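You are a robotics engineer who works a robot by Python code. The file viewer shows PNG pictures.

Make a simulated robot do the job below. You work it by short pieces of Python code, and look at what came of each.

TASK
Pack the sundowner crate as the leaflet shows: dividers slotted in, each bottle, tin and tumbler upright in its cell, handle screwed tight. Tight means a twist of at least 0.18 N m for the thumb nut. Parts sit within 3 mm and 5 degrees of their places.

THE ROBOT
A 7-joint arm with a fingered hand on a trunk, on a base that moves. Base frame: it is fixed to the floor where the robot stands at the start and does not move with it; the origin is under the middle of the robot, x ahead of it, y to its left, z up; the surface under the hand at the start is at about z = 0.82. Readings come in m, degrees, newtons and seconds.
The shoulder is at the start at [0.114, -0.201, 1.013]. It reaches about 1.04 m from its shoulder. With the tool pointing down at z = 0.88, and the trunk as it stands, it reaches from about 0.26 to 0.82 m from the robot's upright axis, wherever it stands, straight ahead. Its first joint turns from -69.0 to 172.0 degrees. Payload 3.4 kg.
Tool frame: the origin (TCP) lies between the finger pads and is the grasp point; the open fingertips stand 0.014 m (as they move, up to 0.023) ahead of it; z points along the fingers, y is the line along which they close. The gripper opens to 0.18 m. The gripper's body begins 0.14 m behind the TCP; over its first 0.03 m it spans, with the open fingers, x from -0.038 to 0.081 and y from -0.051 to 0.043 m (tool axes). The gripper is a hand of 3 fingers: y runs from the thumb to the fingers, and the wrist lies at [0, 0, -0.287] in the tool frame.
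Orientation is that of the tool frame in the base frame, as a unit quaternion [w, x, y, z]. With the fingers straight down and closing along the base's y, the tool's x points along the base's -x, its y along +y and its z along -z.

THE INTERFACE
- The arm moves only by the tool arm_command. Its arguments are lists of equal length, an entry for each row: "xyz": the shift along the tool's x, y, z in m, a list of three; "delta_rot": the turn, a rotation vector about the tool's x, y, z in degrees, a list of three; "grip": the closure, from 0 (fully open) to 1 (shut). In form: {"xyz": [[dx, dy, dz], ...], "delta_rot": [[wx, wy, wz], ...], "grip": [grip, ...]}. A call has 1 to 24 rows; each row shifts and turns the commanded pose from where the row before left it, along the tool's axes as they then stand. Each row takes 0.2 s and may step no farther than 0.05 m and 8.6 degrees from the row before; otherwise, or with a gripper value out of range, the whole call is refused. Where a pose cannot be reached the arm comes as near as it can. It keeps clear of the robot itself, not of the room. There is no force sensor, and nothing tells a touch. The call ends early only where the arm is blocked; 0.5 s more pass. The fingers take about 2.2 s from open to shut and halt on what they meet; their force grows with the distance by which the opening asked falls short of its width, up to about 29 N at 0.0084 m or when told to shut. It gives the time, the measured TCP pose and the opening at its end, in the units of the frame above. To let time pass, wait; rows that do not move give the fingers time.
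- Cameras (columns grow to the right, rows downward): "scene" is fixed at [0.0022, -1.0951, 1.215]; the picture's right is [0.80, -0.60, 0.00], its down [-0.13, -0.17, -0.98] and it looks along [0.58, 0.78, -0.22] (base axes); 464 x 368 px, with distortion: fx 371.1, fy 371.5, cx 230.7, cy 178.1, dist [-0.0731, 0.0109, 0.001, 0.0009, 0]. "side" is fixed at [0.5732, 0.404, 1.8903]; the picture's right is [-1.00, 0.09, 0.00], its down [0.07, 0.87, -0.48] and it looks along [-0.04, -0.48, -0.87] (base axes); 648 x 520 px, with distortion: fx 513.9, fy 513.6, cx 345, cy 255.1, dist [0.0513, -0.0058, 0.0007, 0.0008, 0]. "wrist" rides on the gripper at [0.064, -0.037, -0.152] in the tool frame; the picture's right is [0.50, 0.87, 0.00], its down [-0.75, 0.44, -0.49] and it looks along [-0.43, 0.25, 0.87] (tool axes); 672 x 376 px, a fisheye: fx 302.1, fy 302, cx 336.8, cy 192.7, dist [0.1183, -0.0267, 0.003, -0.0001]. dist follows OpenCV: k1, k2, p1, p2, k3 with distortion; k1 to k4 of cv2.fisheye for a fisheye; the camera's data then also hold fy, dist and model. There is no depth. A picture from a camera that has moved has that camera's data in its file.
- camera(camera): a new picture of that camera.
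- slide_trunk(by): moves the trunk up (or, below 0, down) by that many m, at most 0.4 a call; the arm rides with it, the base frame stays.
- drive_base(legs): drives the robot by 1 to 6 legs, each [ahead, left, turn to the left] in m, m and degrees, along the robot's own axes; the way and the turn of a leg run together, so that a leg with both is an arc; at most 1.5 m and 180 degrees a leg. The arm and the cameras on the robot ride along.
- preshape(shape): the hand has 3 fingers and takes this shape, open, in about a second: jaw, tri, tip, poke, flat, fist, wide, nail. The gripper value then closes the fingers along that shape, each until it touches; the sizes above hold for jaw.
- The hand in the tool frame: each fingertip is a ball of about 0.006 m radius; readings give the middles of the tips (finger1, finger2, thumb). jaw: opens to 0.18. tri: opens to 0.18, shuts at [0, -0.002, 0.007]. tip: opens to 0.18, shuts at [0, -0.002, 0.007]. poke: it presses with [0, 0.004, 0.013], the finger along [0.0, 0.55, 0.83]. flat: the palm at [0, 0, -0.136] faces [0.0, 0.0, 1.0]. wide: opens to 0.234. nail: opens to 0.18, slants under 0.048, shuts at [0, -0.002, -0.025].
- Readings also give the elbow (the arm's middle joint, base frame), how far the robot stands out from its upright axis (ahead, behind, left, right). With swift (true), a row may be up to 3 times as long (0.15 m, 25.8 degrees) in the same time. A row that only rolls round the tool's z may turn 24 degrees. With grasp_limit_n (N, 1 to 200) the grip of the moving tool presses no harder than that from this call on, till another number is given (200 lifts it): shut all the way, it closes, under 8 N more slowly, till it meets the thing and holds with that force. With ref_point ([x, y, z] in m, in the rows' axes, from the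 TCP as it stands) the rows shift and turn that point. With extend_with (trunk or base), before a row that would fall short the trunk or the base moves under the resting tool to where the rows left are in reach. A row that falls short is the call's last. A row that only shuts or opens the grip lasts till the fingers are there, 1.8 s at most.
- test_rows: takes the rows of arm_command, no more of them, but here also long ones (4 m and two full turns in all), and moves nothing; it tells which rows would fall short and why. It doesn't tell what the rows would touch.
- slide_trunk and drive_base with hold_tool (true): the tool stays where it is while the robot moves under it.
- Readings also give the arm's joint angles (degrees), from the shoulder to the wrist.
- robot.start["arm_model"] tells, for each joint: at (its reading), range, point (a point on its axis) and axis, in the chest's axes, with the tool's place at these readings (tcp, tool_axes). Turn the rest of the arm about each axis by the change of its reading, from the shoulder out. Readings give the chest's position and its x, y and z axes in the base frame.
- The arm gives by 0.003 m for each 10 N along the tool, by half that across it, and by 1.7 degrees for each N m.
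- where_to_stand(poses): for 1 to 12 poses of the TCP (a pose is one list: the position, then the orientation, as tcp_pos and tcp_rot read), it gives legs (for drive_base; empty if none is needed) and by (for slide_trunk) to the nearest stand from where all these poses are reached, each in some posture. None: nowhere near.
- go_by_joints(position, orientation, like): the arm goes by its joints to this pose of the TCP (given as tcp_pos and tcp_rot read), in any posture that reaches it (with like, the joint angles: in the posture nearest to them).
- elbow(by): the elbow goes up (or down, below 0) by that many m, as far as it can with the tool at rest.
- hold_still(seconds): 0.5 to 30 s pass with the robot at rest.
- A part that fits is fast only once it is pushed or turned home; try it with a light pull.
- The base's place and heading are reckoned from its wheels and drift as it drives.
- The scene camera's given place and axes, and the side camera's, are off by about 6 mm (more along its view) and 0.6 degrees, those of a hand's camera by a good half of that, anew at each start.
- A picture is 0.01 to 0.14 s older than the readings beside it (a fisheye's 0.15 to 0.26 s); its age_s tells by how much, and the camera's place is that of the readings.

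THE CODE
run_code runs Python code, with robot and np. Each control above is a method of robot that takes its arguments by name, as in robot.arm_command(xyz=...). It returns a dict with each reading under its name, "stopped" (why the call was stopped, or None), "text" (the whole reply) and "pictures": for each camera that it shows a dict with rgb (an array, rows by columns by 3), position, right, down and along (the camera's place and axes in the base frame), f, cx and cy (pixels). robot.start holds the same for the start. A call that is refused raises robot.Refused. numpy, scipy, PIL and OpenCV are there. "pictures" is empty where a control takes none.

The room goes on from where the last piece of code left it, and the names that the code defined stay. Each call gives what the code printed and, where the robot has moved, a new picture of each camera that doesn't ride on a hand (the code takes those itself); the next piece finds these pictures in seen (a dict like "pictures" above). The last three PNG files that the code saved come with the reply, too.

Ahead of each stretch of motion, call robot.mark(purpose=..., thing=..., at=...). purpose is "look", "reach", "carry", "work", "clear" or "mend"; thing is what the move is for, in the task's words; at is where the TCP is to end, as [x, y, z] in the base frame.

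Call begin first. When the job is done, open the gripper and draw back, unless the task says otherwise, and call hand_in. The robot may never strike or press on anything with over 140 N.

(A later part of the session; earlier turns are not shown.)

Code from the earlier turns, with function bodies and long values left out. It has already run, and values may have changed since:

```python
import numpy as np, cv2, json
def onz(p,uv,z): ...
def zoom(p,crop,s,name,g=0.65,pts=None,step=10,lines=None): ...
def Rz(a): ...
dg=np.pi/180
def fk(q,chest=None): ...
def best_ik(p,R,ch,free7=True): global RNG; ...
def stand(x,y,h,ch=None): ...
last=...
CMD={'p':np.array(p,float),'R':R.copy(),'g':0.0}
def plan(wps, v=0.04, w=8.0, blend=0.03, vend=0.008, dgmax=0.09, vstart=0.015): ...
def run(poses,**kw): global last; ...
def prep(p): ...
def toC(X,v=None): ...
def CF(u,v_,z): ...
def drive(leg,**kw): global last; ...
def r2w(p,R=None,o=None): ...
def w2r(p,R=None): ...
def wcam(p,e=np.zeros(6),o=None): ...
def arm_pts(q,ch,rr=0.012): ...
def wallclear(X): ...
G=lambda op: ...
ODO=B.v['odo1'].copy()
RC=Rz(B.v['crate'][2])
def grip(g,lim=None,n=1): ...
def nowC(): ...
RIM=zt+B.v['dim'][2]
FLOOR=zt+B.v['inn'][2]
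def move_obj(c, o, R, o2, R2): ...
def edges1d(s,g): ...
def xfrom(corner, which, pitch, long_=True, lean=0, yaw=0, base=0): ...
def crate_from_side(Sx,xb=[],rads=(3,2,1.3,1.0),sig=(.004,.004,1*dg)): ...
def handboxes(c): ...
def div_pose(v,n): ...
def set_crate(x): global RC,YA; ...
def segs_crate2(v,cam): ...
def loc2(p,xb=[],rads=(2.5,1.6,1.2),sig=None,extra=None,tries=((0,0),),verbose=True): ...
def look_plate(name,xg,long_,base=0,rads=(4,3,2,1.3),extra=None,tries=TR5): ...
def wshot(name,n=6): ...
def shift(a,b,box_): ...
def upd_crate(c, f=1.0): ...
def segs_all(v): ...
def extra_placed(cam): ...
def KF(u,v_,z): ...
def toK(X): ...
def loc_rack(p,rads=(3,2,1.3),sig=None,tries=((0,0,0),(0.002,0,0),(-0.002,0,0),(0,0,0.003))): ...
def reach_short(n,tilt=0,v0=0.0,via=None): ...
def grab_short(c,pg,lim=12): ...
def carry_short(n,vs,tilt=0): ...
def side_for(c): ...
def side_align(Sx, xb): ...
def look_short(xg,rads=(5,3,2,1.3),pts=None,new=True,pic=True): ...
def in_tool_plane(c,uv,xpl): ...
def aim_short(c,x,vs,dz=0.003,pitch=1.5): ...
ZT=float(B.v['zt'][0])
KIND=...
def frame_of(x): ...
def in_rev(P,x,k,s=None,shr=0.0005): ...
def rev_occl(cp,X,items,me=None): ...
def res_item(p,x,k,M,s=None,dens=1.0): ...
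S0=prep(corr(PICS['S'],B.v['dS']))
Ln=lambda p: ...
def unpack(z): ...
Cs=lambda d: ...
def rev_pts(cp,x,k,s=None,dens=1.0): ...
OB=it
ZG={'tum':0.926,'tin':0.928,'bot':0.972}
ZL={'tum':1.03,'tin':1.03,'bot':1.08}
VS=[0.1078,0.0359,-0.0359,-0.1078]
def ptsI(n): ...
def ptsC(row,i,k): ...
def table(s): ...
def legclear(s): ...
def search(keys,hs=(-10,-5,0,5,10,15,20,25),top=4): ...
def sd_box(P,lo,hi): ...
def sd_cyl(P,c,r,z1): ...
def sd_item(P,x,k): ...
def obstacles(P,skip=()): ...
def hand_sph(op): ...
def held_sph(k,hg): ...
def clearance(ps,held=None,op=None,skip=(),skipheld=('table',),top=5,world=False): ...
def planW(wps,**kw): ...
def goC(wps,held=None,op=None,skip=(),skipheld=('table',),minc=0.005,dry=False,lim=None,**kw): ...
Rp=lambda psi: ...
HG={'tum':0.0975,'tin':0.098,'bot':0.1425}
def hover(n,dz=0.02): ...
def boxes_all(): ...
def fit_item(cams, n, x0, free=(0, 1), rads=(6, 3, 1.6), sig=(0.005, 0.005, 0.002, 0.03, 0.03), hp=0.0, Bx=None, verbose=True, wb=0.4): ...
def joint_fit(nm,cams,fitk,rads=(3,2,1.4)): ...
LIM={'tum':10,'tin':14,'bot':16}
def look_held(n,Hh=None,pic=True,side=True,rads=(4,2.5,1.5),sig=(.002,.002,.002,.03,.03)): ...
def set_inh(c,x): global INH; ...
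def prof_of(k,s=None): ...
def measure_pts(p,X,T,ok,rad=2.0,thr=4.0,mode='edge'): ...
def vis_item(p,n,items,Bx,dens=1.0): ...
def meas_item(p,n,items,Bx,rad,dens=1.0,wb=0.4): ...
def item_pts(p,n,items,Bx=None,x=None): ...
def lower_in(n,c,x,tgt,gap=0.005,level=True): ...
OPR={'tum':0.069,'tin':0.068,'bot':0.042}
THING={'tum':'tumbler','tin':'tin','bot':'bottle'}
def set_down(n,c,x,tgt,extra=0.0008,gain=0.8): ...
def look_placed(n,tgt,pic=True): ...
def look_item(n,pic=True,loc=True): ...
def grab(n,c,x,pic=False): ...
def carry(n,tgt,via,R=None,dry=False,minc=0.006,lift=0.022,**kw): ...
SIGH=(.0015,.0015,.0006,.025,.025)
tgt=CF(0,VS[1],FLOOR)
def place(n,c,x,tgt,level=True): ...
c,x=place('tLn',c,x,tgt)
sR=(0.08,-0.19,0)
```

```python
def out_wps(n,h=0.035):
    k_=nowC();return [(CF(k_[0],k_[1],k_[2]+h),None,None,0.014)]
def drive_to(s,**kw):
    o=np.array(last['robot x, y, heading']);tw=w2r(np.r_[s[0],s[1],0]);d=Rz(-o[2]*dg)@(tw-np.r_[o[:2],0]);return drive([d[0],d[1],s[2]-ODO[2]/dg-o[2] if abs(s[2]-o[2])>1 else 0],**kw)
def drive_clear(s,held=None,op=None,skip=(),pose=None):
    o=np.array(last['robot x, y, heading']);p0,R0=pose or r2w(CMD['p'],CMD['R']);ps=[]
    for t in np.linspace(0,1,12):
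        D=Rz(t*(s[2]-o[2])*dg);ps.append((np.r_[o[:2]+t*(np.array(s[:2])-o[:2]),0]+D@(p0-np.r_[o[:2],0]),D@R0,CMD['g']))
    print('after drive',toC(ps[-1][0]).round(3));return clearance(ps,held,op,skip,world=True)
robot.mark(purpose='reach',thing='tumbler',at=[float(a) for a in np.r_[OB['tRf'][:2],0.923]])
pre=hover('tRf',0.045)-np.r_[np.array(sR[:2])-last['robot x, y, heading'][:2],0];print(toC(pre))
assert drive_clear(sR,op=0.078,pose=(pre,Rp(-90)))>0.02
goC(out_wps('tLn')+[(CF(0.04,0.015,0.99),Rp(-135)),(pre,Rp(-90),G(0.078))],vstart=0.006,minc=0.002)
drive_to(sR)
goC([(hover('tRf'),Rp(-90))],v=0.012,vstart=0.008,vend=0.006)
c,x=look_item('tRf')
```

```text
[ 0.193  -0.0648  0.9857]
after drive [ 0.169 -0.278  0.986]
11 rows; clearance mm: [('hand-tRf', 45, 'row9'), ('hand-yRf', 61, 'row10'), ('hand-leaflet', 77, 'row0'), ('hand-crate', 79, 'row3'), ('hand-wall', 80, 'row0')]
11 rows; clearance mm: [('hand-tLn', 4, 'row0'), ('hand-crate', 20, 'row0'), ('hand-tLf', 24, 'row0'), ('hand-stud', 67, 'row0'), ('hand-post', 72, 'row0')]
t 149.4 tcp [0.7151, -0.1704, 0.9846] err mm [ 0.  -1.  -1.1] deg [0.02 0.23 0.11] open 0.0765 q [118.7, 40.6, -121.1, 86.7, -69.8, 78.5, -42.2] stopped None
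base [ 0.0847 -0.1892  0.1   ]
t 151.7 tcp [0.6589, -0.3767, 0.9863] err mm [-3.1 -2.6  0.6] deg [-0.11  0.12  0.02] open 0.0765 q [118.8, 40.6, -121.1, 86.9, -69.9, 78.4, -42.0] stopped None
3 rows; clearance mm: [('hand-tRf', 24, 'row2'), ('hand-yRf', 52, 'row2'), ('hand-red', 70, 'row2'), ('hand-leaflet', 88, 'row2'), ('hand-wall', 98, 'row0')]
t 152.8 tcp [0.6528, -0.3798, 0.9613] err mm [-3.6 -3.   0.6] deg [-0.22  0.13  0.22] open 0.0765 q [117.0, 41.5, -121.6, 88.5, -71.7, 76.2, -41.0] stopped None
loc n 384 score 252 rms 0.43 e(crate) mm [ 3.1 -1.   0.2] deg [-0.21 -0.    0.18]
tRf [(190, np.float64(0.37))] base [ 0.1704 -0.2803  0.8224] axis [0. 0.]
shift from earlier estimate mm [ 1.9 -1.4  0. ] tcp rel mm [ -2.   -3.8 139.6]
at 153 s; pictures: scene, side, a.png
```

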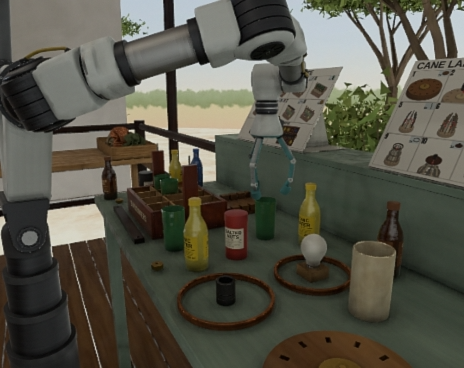

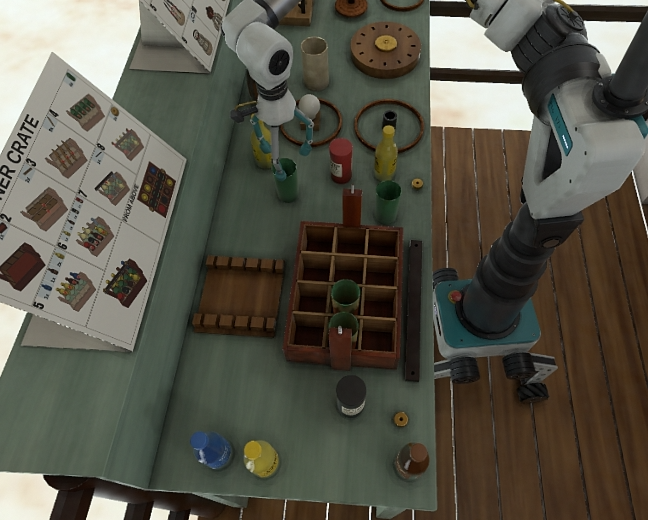

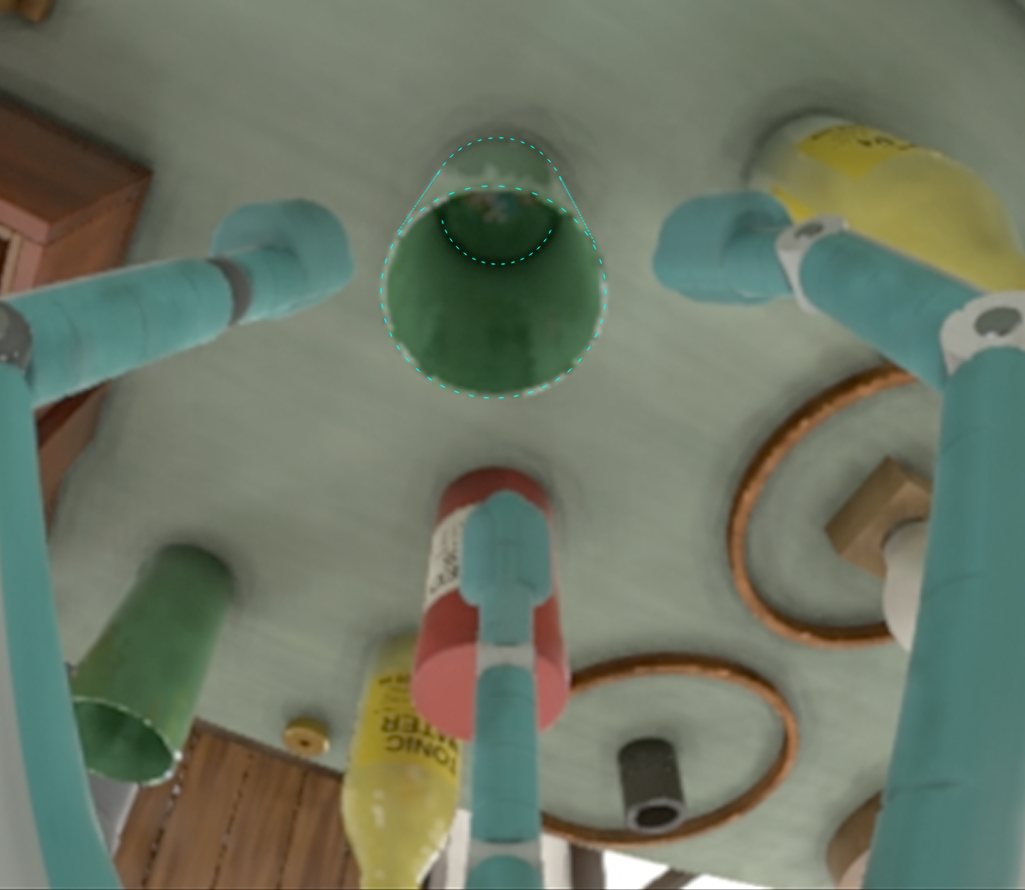

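```python
CMD['p']=CMD['p']+[-0.0036,-0.0018,0];ODO=ODO+[0.0022,-0.0014,0];print(ODO,nowC(),toC(c['tcp']))
c,x=grab('tRf',c,x)
tgt=CF(0,VS[3],FLOOR)
carry('tRf',tgt,[(CF(0.165,-0.27,1.022),None,None,0.03),(CF(0.085,-0.108,1.025),),(CF(0.0,-0.103,1.023),None,None,0.025)])
c,x=look_held('tRf',sig=SIGH)
```

```text
[ 0.0018 -0.0007  0.0014] [ 0.1677 -0.2823  0.9607] [ 0.1684 -0.2841  0.962 ]
step mm [  2.    3.8 -39.8]
4 rows; clearance mm: [('hand-yRf', 40, 'row3'), ('hand-red', 55, 'row3'), ('hand-leaflet', 75, 'row2')]
t 154.9 tcp [0.6558, -0.3766, 0.9231] err mm [ 0.4 -1.4  2.2] deg [-0.11  0.01  0.22] open 0.0765 q [113.3, 40.9, -122.0, 88.1, -73.8, 72.9, -40.4] stopped None
t 156.8 tcp [0.6558, -0.3765, 0.9228] err mm [ 0.4 -1.3  1.9] deg [-0.1   0.12  0.33] open 0.052 q [113.3, 40.9, -122.0, 88.1, -73.8, 72.9, -40.4] stopped None
tip radii [0.0333 0.0317 0.0311]
tRf [(140, np.float64(0.3))] base [ 0.1704 -0.2799  0.8227] axis [ 0.02 -1.33]
in hand [ 1.3 -0.1 99.3]
15 rows; clearance mm: [('load-post', 8, 'row14'), ('load-crate', 11, 'row14'), ('load-stud', 14, 'row14'), ('hand-stud', 15, 'row11'), ('hand-post', 16, 'row10')]
t 160.4 tcp [0.5143, -0.1812, 1.0097] err mm [-1.1 -1.9  0.7] deg [-0.1   0.12  0.22] open 0.0524 q [123.3, 23.2, -115.1, 105.2, -65.4, 72.8, -8.9] stopped None
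loc n 703 score 447 rms 0.43 e(crate) mm [-0.2  1.1 -0.4] deg [ 0.21 -0.09 -0.06]
tRf [(166, np.float64(0.43))] base [ 0.0003 -0.1087  0.909 ] axis [-0.36 -1.3 ]
tcp [-0.0012 -0.1092  1.0092] in hand [  1.6  -0.3 100.2] was [ 1.3 -0.1 99.3]
at 160 s; pictures: scene, side, a.png
```

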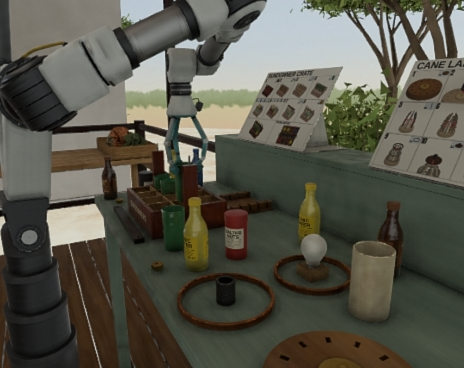

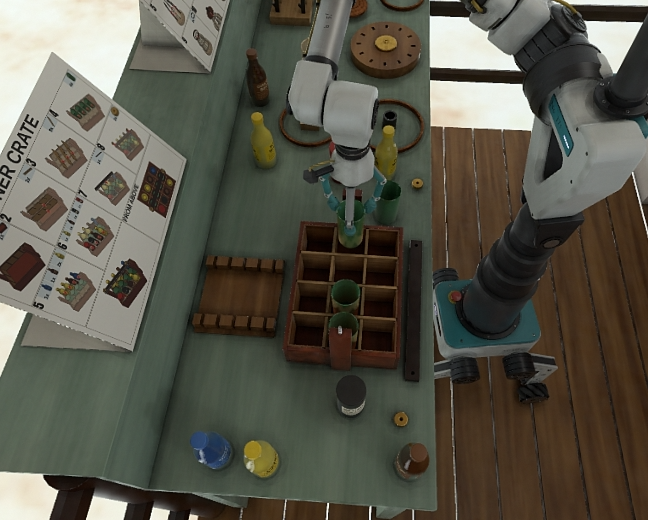

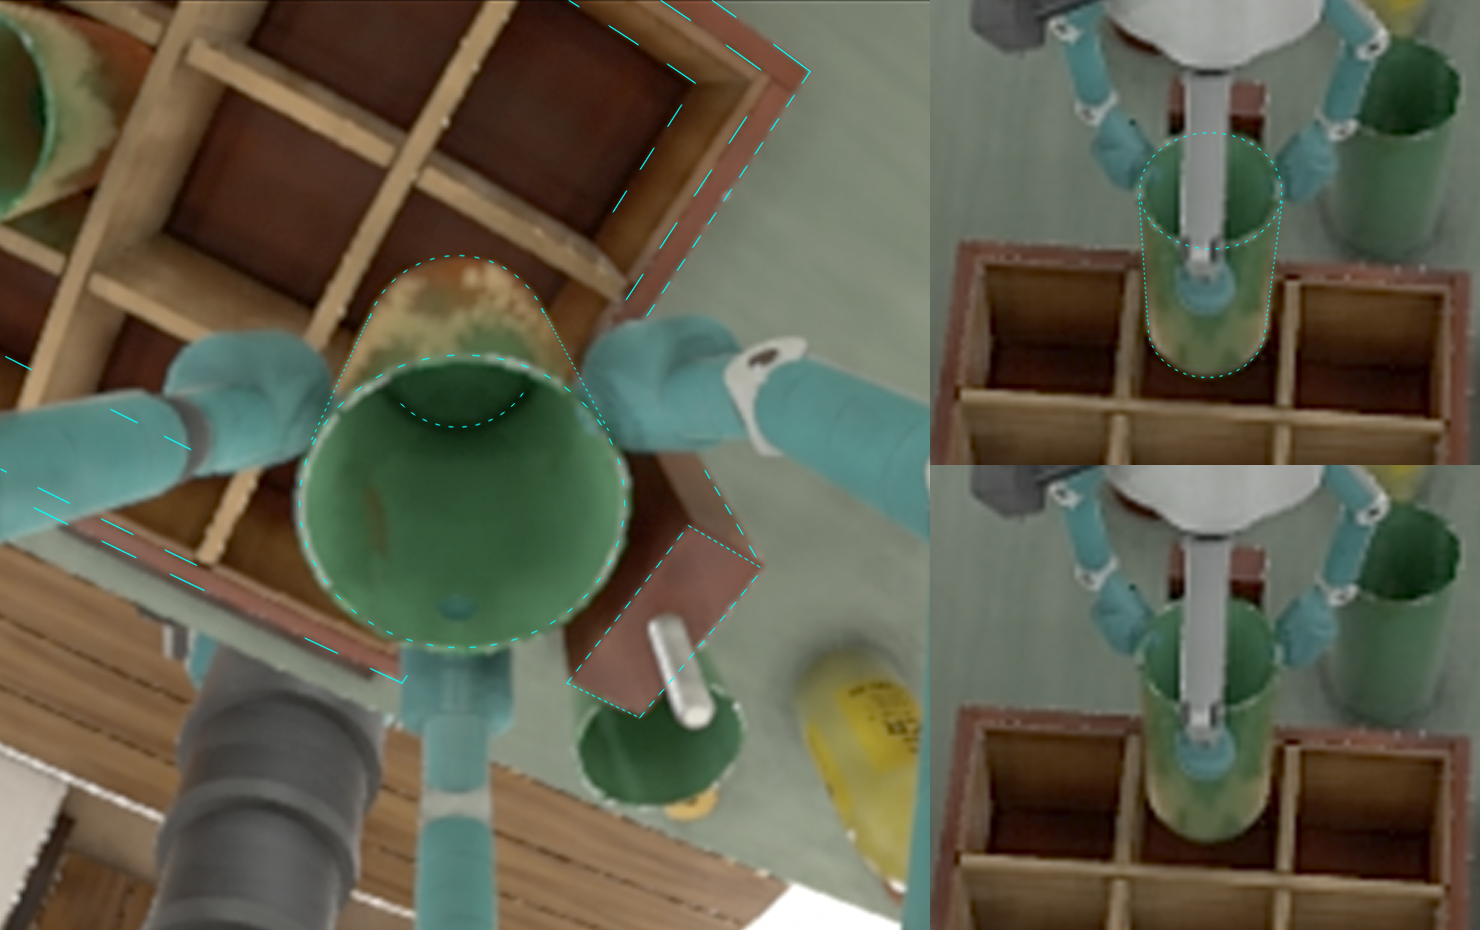

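```python
c,x=place('tRf',c,x,tgt)
```

```text
6 rows; clearance mm: [('hand-post', 17, 'row0'), ('hand-crate', 23, 'row5'), ('hand-stud', 29, 'row5')]
t 162.3 tcp [0.5157, -0.1778, 0.9352] err mm [-0.6 -1.6 -0.8] deg [-0.34 -0.09  0.11] open 0.0524 q [117.6, 19.9, -119.2, 104.6, -70.9, 67.6, -6.3] stopped None
loc n 891 score 513 rms 0.45 e(crate) mm [ 0.6 -0.1 -0. ] deg [-0.03 -0.11 -0.17]
tRf [(145, np.float64(0.43))] base [ 0.0007 -0.1087  0.836 ] axis [-0.08  0.92]
tcp [-0.0005 -0.1058  0.9358] in hand [ 1.7  0.1 99.8] was [  1.6  -0.3 100.2]
to go mm [-0.7  0.9 -5. ]
t 163.4 tcp [0.5155, -0.1751, 0.9317] err mm [-0.3  0.3  0.9] deg [-0.23 -0.1   0.11] open 0.0526 q [117.2, 19.6, -119.4, 104.6, -71.4, 67.2, -5.9] stopped None
t 164.8 tcp [0.5158, -0.1753, 0.9318] err mm [-0.   0.1  1. ] deg [-0.33  0.02  0.22] open 0.0747 q [117.2, 19.7, -119.4, 104.5, -71.3, 67.3, -6.0] stopped None
loc n 1016 score 563 rms 0.48 e(crate) mm [ 0.4 -0.5 -1.8] deg [-0.06 -0.06 -0.14]
tRf [(199, np.float64(0.54))] base [ 0.0002 -0.1074  0.8313] axis [0. 0.]
off centre mm [0.2 0.4 0.2] tcp rel [-0.9  2.  99.3]
at 165 s; pictures: scene, side, a.png
```

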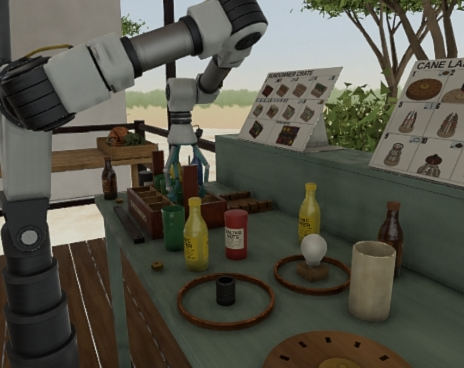

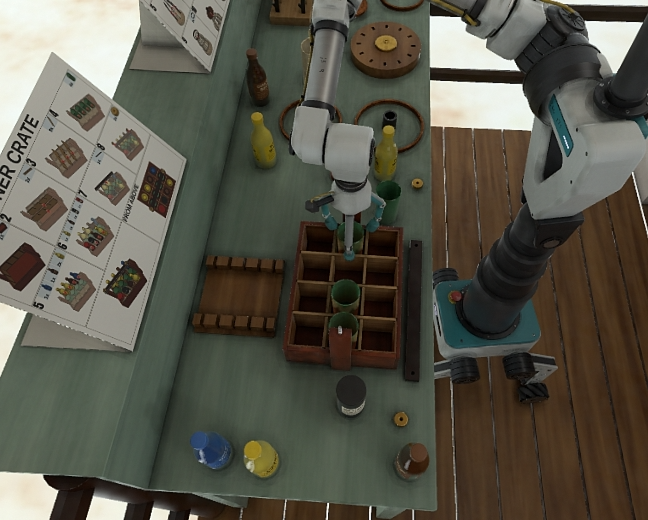

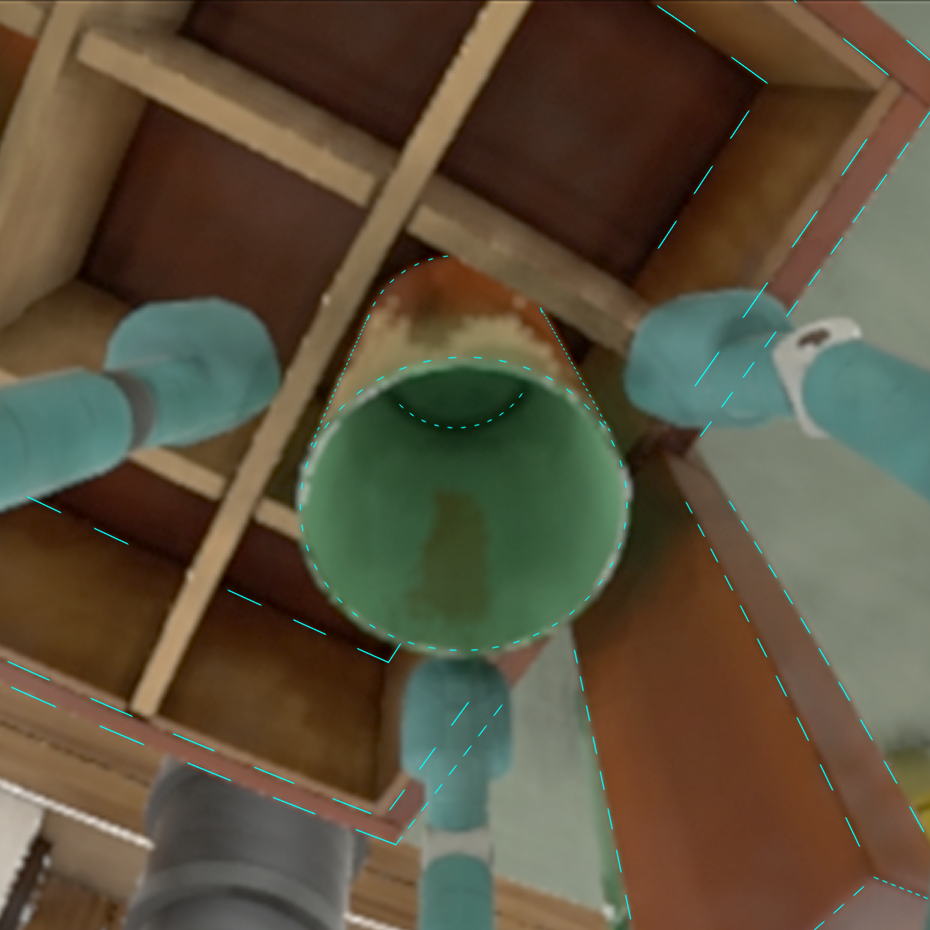

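```python
def lower_in(n,c,x,tgt,gap=0.005,level=True):
    set_inh(c,x);o,R=frame_of(x);tl=np.hypot(x[3],x[4])/dg;R2=frame_of(np.r_[x[:3],x[3:]*0.3])[1] if (level and tl>1.5) else R
    p1,R1=move_obj(c,o,R,np.r_[tgt[:2],max(RIM+0.003,min(o[2]-0.004,RIM+0.02))],R2);p2,_=move_obj(c,o,R,tgt+[0,0,gap],R2)
    ps=plan([(p1,R1,None,0.005),(p2,R1,None,0.016)],vstart=0.004,vend=0.004,blend=0.002,w=1.5);assert clearance(ps,None,last['opening'],skip=(n,),top=3)>0.004;run(ps)
robot.mark(purpose='reach',thing='tumbler',at=[float(a) for a in np.r_[OB['tRn'][:2],0.923]])
goC(out_wps('tRf')+[(CF(-0.015,-0.098,0.995),None,None,0.025),(CF(-0.085,-0.10,1.005),Rp(-80)),(CF(-0.10,-0.17,1.0),Rp(-62),G(0.078)),(hover('tRn',0.035),Rp(-60),None,0.025),(hover('tRn'),None,None,0.012)],vstart=0.006,minc=0.002)
c,x=look_item('tRn')
```

```text
13 rows; clearance mm: [('hand-tRf', 6, 'row0'), ('hand-post', 10, 'row6'), ('hand-stud', 14, 'row5'), ('hand-crate', 20, 'row0'), ('hand-tRn', 24, 'row12')]
t 167.9 tcp [0.4173, -0.2895, 0.9625] err mm [-0.6 -2.1  1.8] deg [ 0.06 -0.34  0.15] open 0.0764 q [122.2, 41.9, -117.1, 129.5, -77.5, 71.9, -30.2] stopped None
loc n 56 score 48 rms 0.19 e(crate) mm [-1.5 -0.6  1. ] deg [ 0.01  0.25 -0.12]
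tRn [(208, np.float64(0.46))] base [-0.0767 -0.2317  0.8225] axis [0. 0.]
shift from earlier estimate mm [ 2.1 -1.5  0.1] tcp rel mm [ -0.9   0.4 138.6]
at 168 s; pictures: scene, side, a.png
```

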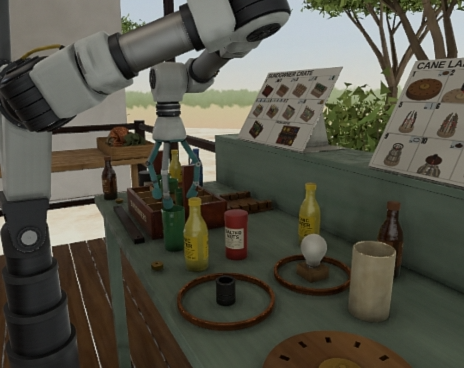

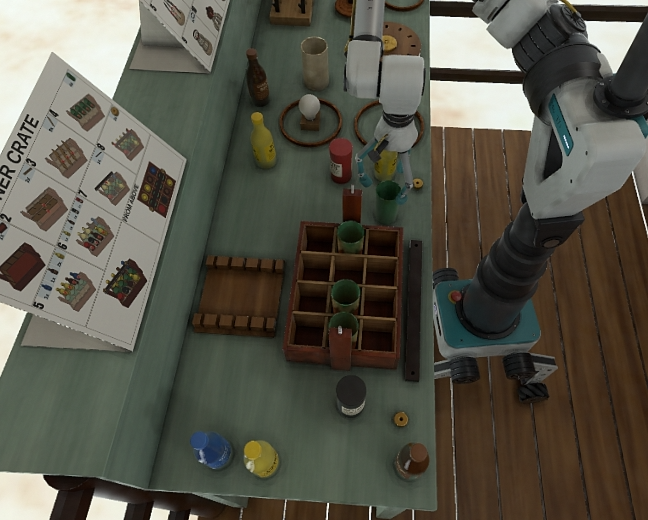

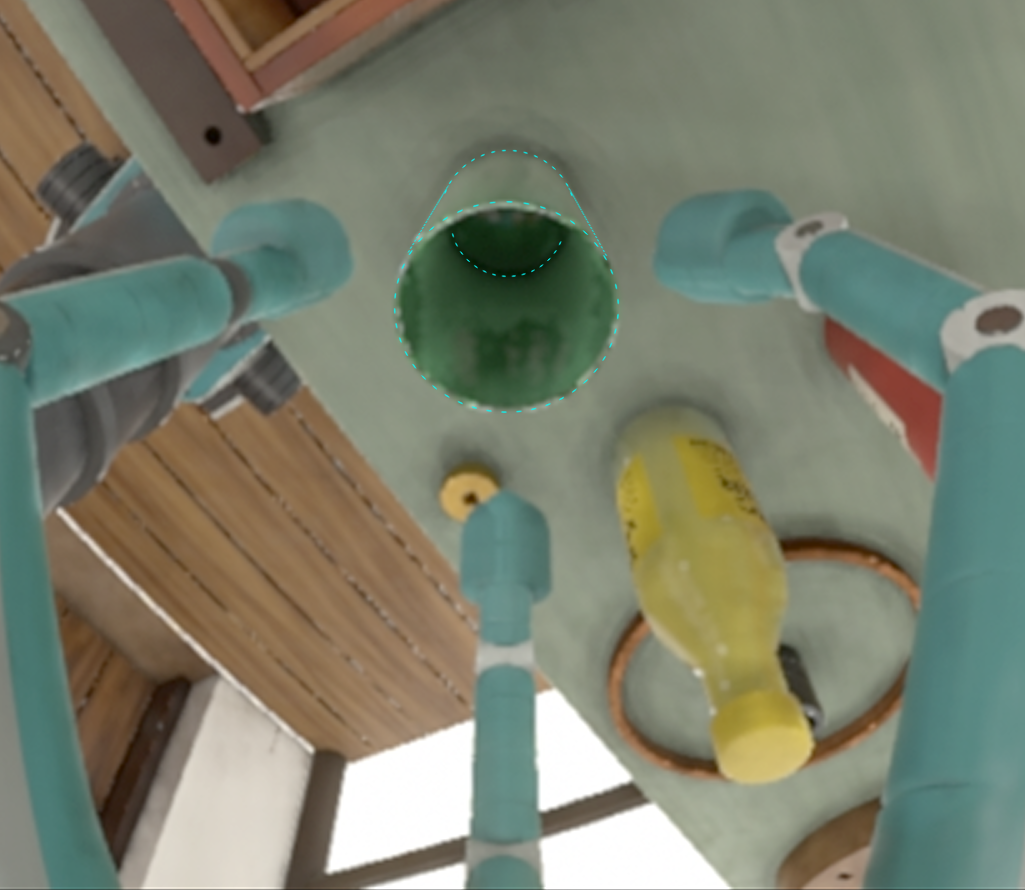

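```python
c,x=grab('tRn',c,x)
tgt=CF(0,VS[2],FLOOR)
carry('tRn',tgt,[(CF(-0.085,-0.228,1.03),None,None,0.03),(CF(-0.095,-0.12,1.05),),(CF(-0.05,-0.04,1.055),),(CF(0.0,-0.0355,1.05),None,None,0.02)])
c,x=look_held('tRn',sig=SIGH)
```

```text
step mm [  0.9  -0.4 -38.8]
4 rows; clearance mm: [('hand-stud', 27, 'row3'), ('hand-crate', 36, 'row3'), ('hand-post', 44, 'row3')]
t 169.3 tcp [0.4172, -0.2895, 0.9219] err mm [-1.6 -1.6 -0. ] deg [0.   0.   0.13] open 0.0764 q [117.8, 41.0, -119.2, 129.5, -83.0, 69.2, -28.2] stopped None
t 171.0 tcp [0.4171, -0.2896, 0.9216] err mm [-1.7 -1.7 -0.3] deg [0.   0.   0.13] open 0.0524 q [117.8, 41.0, -119.2, 129.5, -83.1, 69.2, -28.2] stopped None
tip radii [0.0331 0.0331 0.0296]
tRn [(118, np.float64(0.35))] base [-0.0772 -0.2325  0.822 ] axis [ 0.2  -1.79]
in hand [ 1.5  0.3 99.4]
17 rows; clearance mm: [('load-crate', 11, 'row16'), ('load-tLn', 15, 'row16'), ('load-tRf', 16, 'row16'), ('hand-stud', 29, 'row0'), ('hand-post', 36, 'row6')]
t 175.1 tcp [0.526, -0.1088, 1.0085] err mm [-1.  -0.4 -0.6] deg [0.   0.   0.13] open 0.0531 q [119.4, 13.6, -111.0, 96.1, -65.2, 74.6, -36.4] stopped None
loc n 725 score 455 rms 0.42 e(crate) mm [-0.3 -0.5 -0.5] deg [-0.16 -0.17  0.05]
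tRn [(158, np.float64(0.4))] base [-0.0006 -0.0366  0.9089] axis [-0.02 -1.75]
tcp [-0.0016 -0.0376  1.0085] in hand [ 1.4 -0.6 99.6] was [ 1.5  0.3 99.4]
at 175 s; pictures: scene, side, a.png
```

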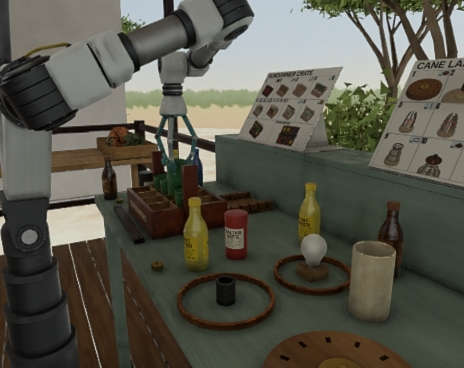

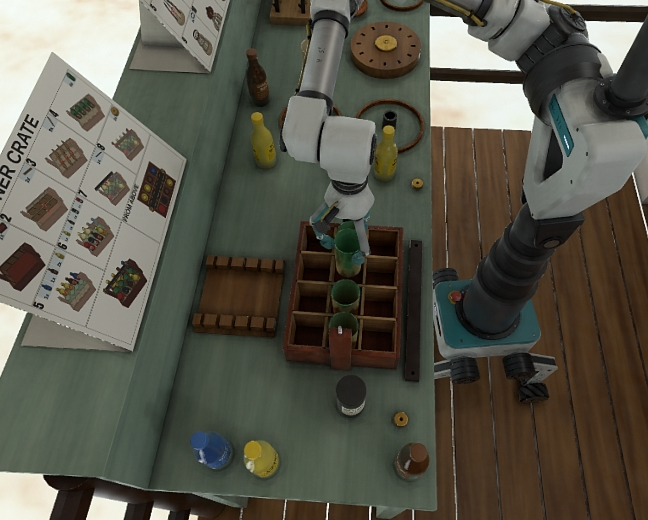

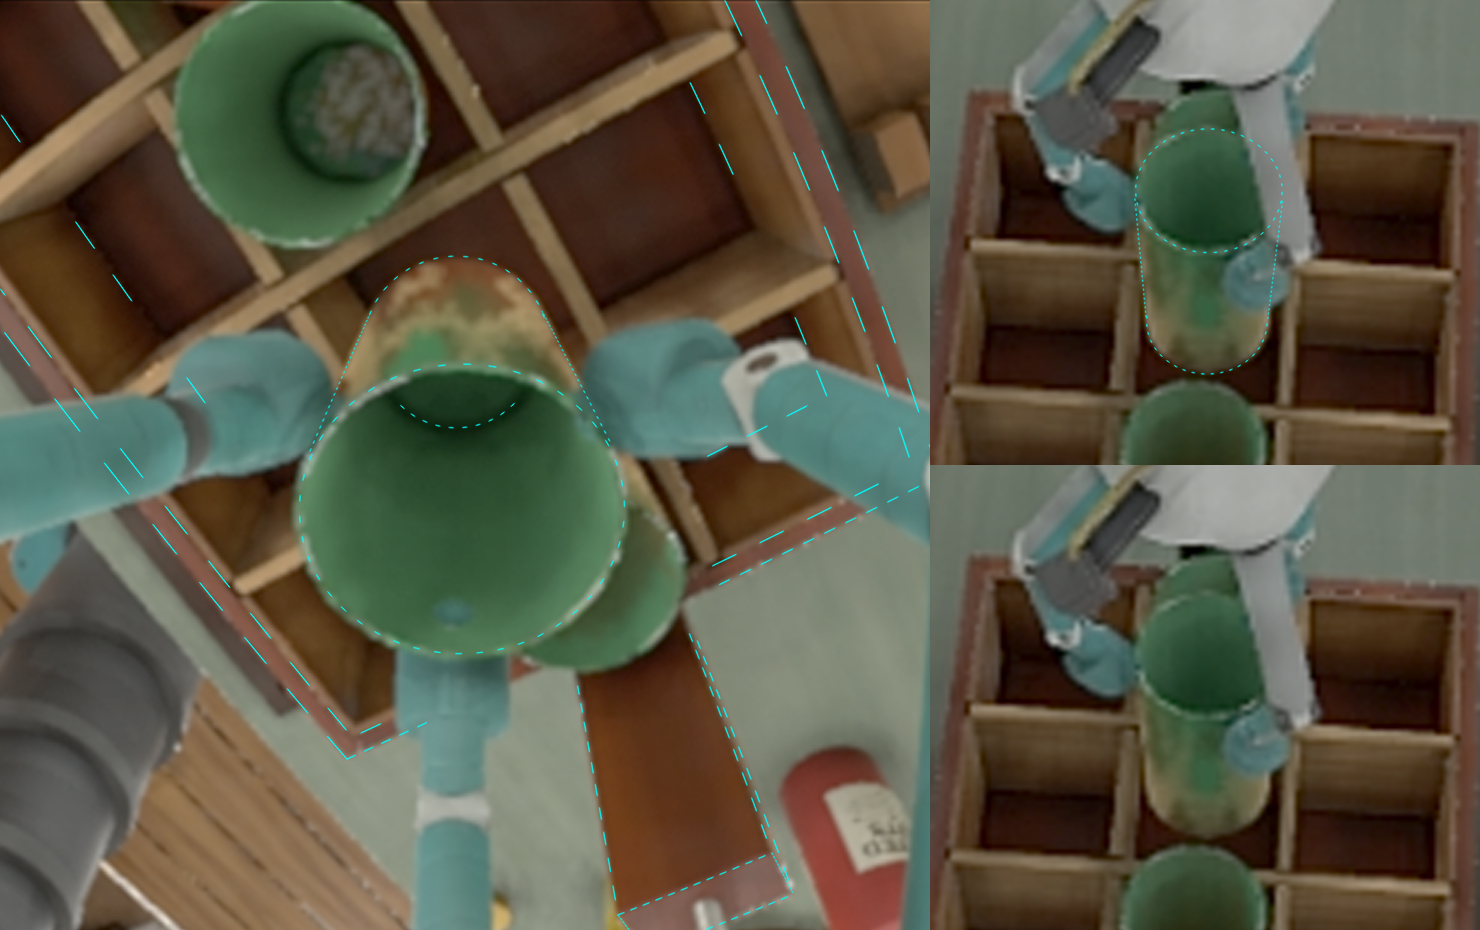

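```python
OPR['tum']=0.068
c,x=place('tRn',c,x,tgt)
print(last['fingertips'])
clearance([(CMD['p'],CMD['R'],CMD['g']),(CMD['p']+[0,0,0.015],CMD['R'],CMD['g'])],op=last['opening'])
clearance([(c['tcp'],c['R'],CMD['g']),(c['tcp']+[0,0,0.015],c['R'],CMD['g'])],op=last['opening'],world=True)
```

```text
6 rows; clearance mm: [('hand-tLn', 5, 'row5'), ('hand-tRf', 11, 'row5'), ('hand-crate', 23, 'row5')]
t 176.8 tcp [0.5264, -0.1058, 0.9354] err mm [-1.7 -0.2 -0.9] deg [0.09 0.17 0.14] open 0.0531 q [114.5, 10.7, -115.5, 95.6, -69.7, 69.3, -34.5] stopped None
loc n 832 score 422 rms 0.49 e(crate) mm [-1.4 -1.2  1.2] deg [-0.02 -0.05 -0.04]
tRn [(139, np.float64(0.51))] base [-0.0003 -0.0348  0.8367] axis [ 0.16 -0.7 ]
tcp [-0.0009 -0.0342  0.9363] in hand [ 1.6 -0.8 99.6] was [ 1.4 -0.6 99.6]
to go mm [ 0.3 -1.1 -5.6]
t 177.7 tcp [0.5268, -0.1063, 0.9308] err mm [-1.3  0.2  0.4] deg [0.11 0.06 0.15] open 0.0531 q [114.1, 10.8, -115.8, 95.8, -70.1, 68.9, -34.4] stopped None
t 178.9 tcp [0.5276, -0.1084, 0.93] err mm [-0.5 -1.9 -0.4] deg [0.11 0.06 0.15] open 0.068 q [114.0, 10.7, -115.8, 95.7, -70.2, 68.8, -34.4] stopped None
loc n 880 score 438 rms 0.5 e(crate) mm [-0.8 -0.8 -1. ] deg [-0.03  0.08 -0.07]
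tRn [(177, np.float64(0.54))] base [ 0.0004 -0.0365  0.8314] axis [0. 0.]
off centre mm [ 0.4 -0.6  0.3] tcp rel [-0.7  0.9 97.5]
[[0.035, 0.0202, 0.007], [-0.0344, 0.0203, 0.0069], [0.0001, -0.0397, 0.0074]]
2 rows; clearance mm: [('hand-tLn', 1, 'row0'), ('hand-tRn', 2, 'row0'), ('hand-tRf', 5, 'row0'), ('hand-crate', 17, 'row0'), ('hand-post', 41, 'row0')]
1 rows; clearance mm: [('hand-tRn', 3, 'row0'), ('hand-tLn', 4, 'row0'), ('hand-tRf', 5, 'row0'), ('hand-crate', 20, 'row0'), ('hand-post', 40, 'row0')]
at 179 s; pictures: scene, side, a.png
```

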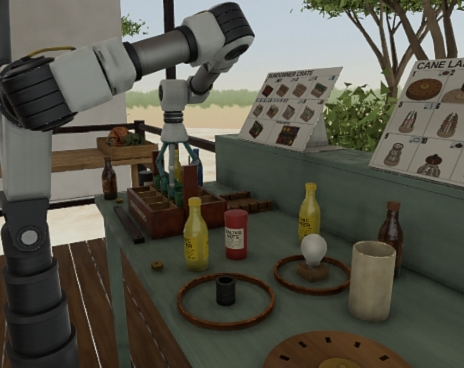

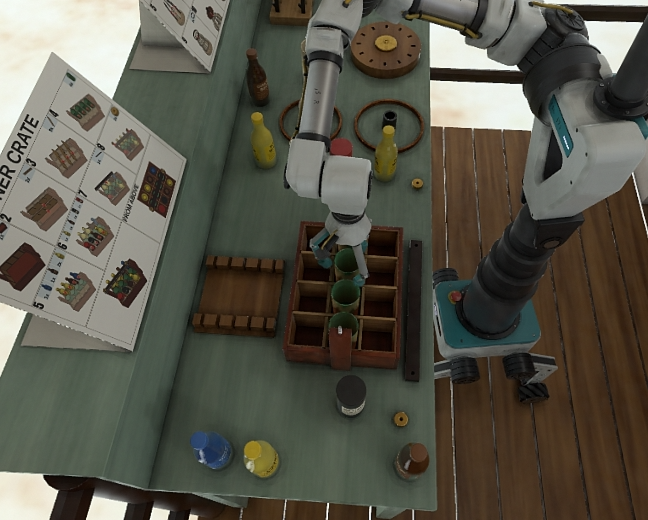

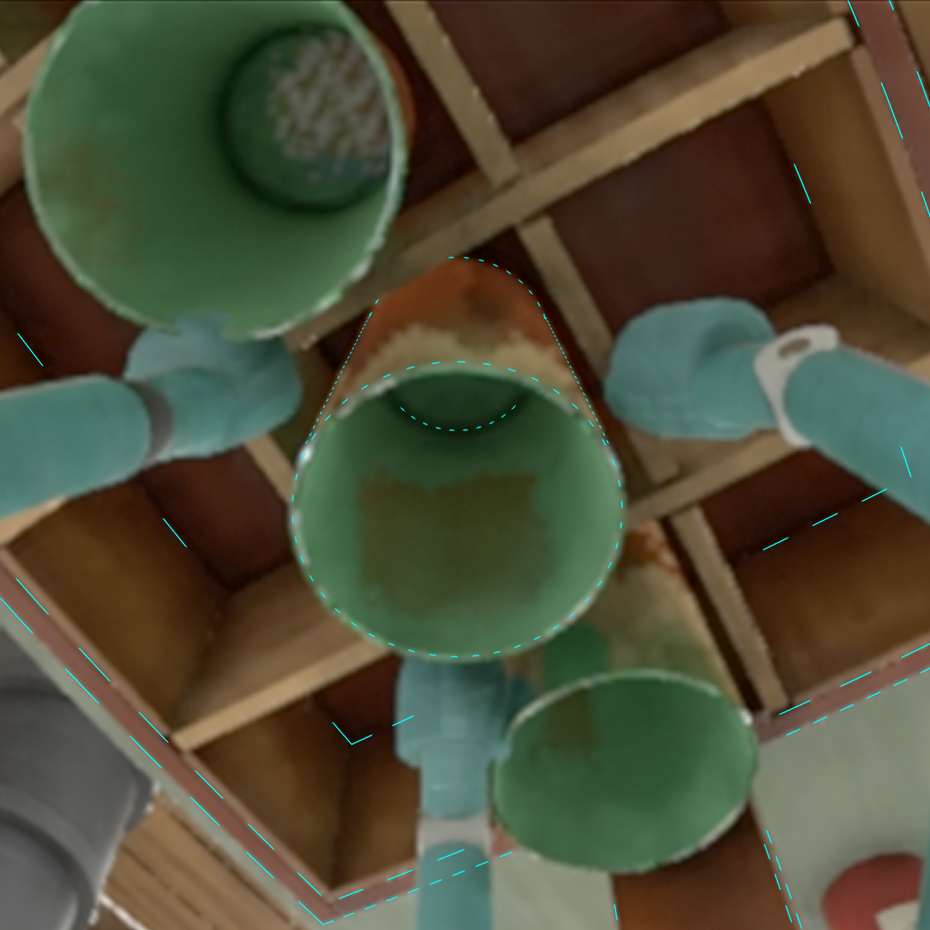

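```python
for n in ['tLn','tRf']:
    x_=fit_item([c],n,OB[n],free=(0,1,3,4),rads=(5,2.5,1.5),sig=(.004,.004,.0007,.03,.03),hp=0.1)
    x_=fit_item([c],n,OB[n],free=(0,1),rads=(5,2.5,1.5),sig=(.004,.004,.0007,.03,.03),hp=0.1);print('was',toC(OB[n][:3]))
zoom(c,(150,0,490,310),3,'a.png',step=0,lines=sum([item_pts(c,n,OB) for n in ['tLn','tRf','tRn']],[]))
```

```text
tLn [(213, np.float64(0.7))] base [-0.0017  0.036   0.8311] axis [0.85 0.25]
tLn [(217, np.float64(0.67))] base [-0.0005  0.0363  0.8311] axis [0. 0.]
was [0.0003 0.0355 0.8311]
tRf [(91, np.float64(0.22))] base [ 0.0008 -0.1059  0.8311] axis [-0.48 -1.15]
tRf [(92, np.float64(0.37))] base [ 0.0002 -0.1083  0.8311] axis [0. 0.]
was [ 0.0002 -0.1074  0.8311]
at 179 s; pictures: a.png
```

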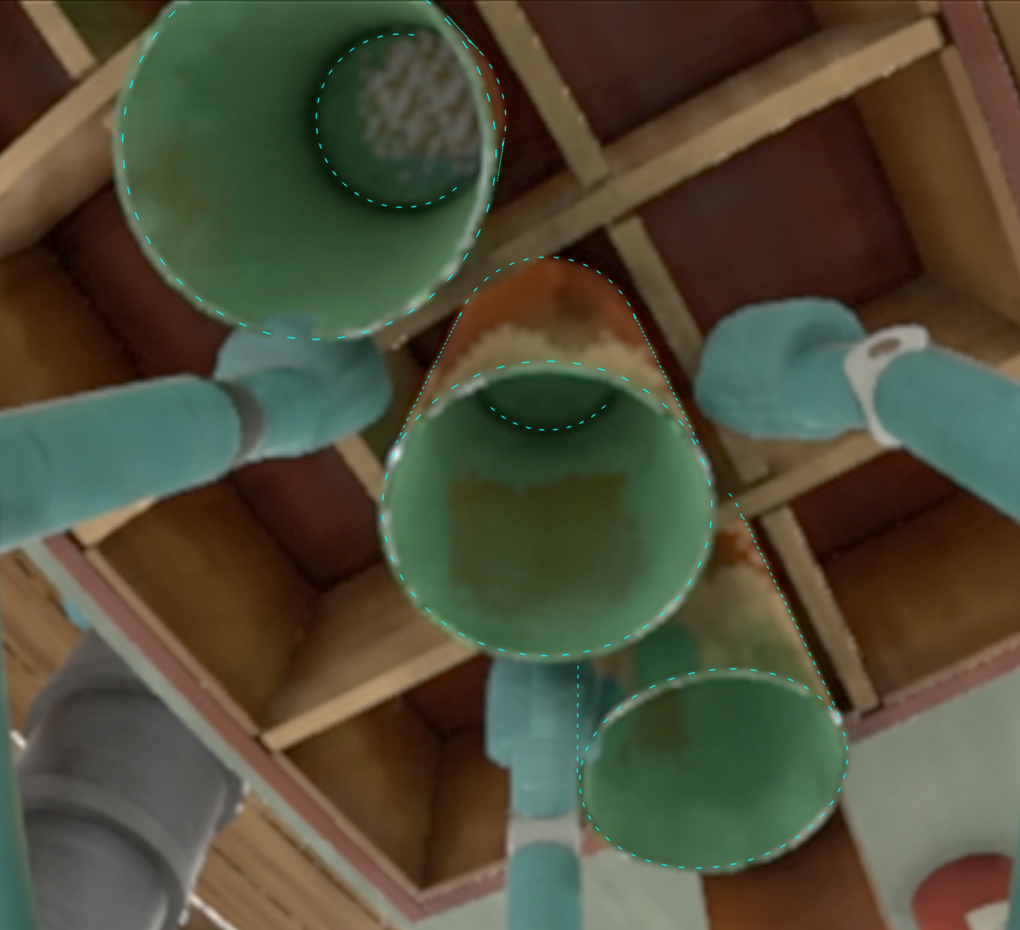

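```python
robot.mark(purpose='reach',thing='bottle',at=[float(a) for a in np.r_[OB['yRf'][:2],0.971]])
k_=nowC()
goC([(CF(k_[0]+0.0003,k_[1]-0.001,k_[2]+0.012),None,None,0.005),(CF(k_[0]+0.0003,k_[1]-0.0015,k_[2]+0.04),None,None,0.014),(CF(0.05,-0.05,1.0),Rp(-66)),(CF(0.17,-0.2,1.04),Rp(-85),G(0.055)),(hover('yRf',0.045),Rp(-90),G(0.05)),(hover('yRf'),None,None,0.012)],vstart=0.003,minc=0.0,dgmax=0.05)
c,x=look_item('yRf')
```

```text
19 rows; clearance mm: [('hand-tLn', 2, 'row0'), ('hand-tRn', 2, 'row0'), ('hand-tRf', 5, 'row0'), ('hand-crate', 19, 'row0'), ('hand-yRf', 25, 'row18')]
t 183.2 tcp [0.7077, -0.4855, 1.0178] err mm [-0.8  1.2  0.2] deg [-0.01 -0.11  0.22] open 0.0498 q [119.8, 45.3, -122.1, 72.7, -69.0, 84.1, -59.7] stopped None
loc n 239 score 174 rms 0.3 e(crate) mm [2.3 0.8 3.4] deg [-0.07  0.22  0.29]
yRf [(173, np.float64(0.39))] base [ 0.2429 -0.3819  0.8211] axis [0. 0.]
shift from earlier estimate mm [ 2.8 -1.8 -1.2] tcp rel mm [ -3.4   0.1 195.4]
at 183 s; pictures: scene, side, a.png
```

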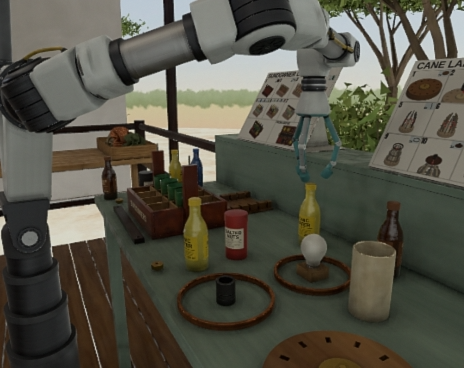

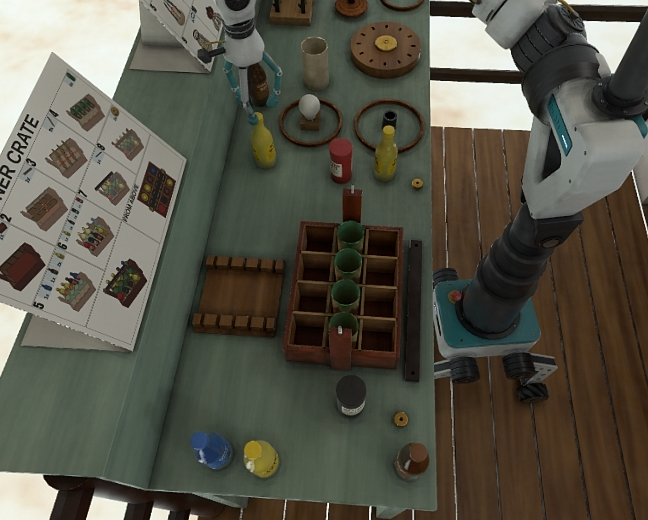

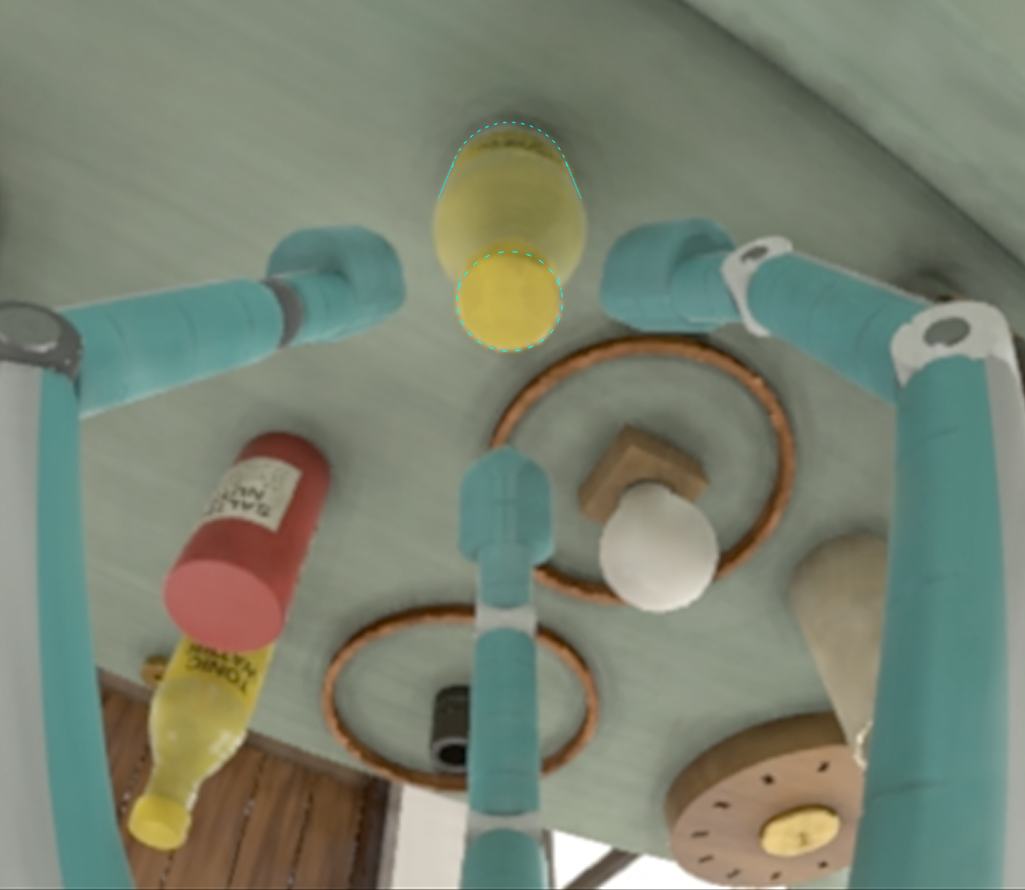

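```python
HG['bot']=0.143;x[2]=ZT-0.0005
c,x=grab('yRf',c,x,pic=True)
print(last['fingertips'])
```

```text
step mm [  3.4  -0.1 -45.9]
4 rows; clearance mm: [('hand-wall', 31, 'row3'), ('hand-leaflet', 34, 'row3'), ('hand-bulb', 114, 'row3')]
t 184.6 tcp [0.7111, -0.4887, 0.9723] err mm [-0.7 -1.3  0.6] deg [-0.01 -0.11  0.22] open 0.0498 q [115.7, 45.6, -122.2, 73.3, -70.7, 80.1, -59.3] stopped None
t 186.3 tcp [0.7106, -0.4882, 0.9721] err mm [-1.2 -0.8  0.4] deg [-0.12 -0.1   0.22] open 0.0194 q [115.6, 45.6, -122.2, 73.2, -70.7, 80.0, -59.4] stopped None
tip radii [0.0149 0.0142 0.016 ]
yRf [(139, np.float64(0.32))] base [ 0.2419 -0.3801  0.8218] axis [0.15 0.04]
in hand [ -0.3  -0.8 147.9]
[[0.0128, 0.0077, 0.0072], [-0.0121, 0.0075, 0.0072], [0.0006, -0.016, 0.007]]
at 186 s; pictures: scene, side, a.png
```

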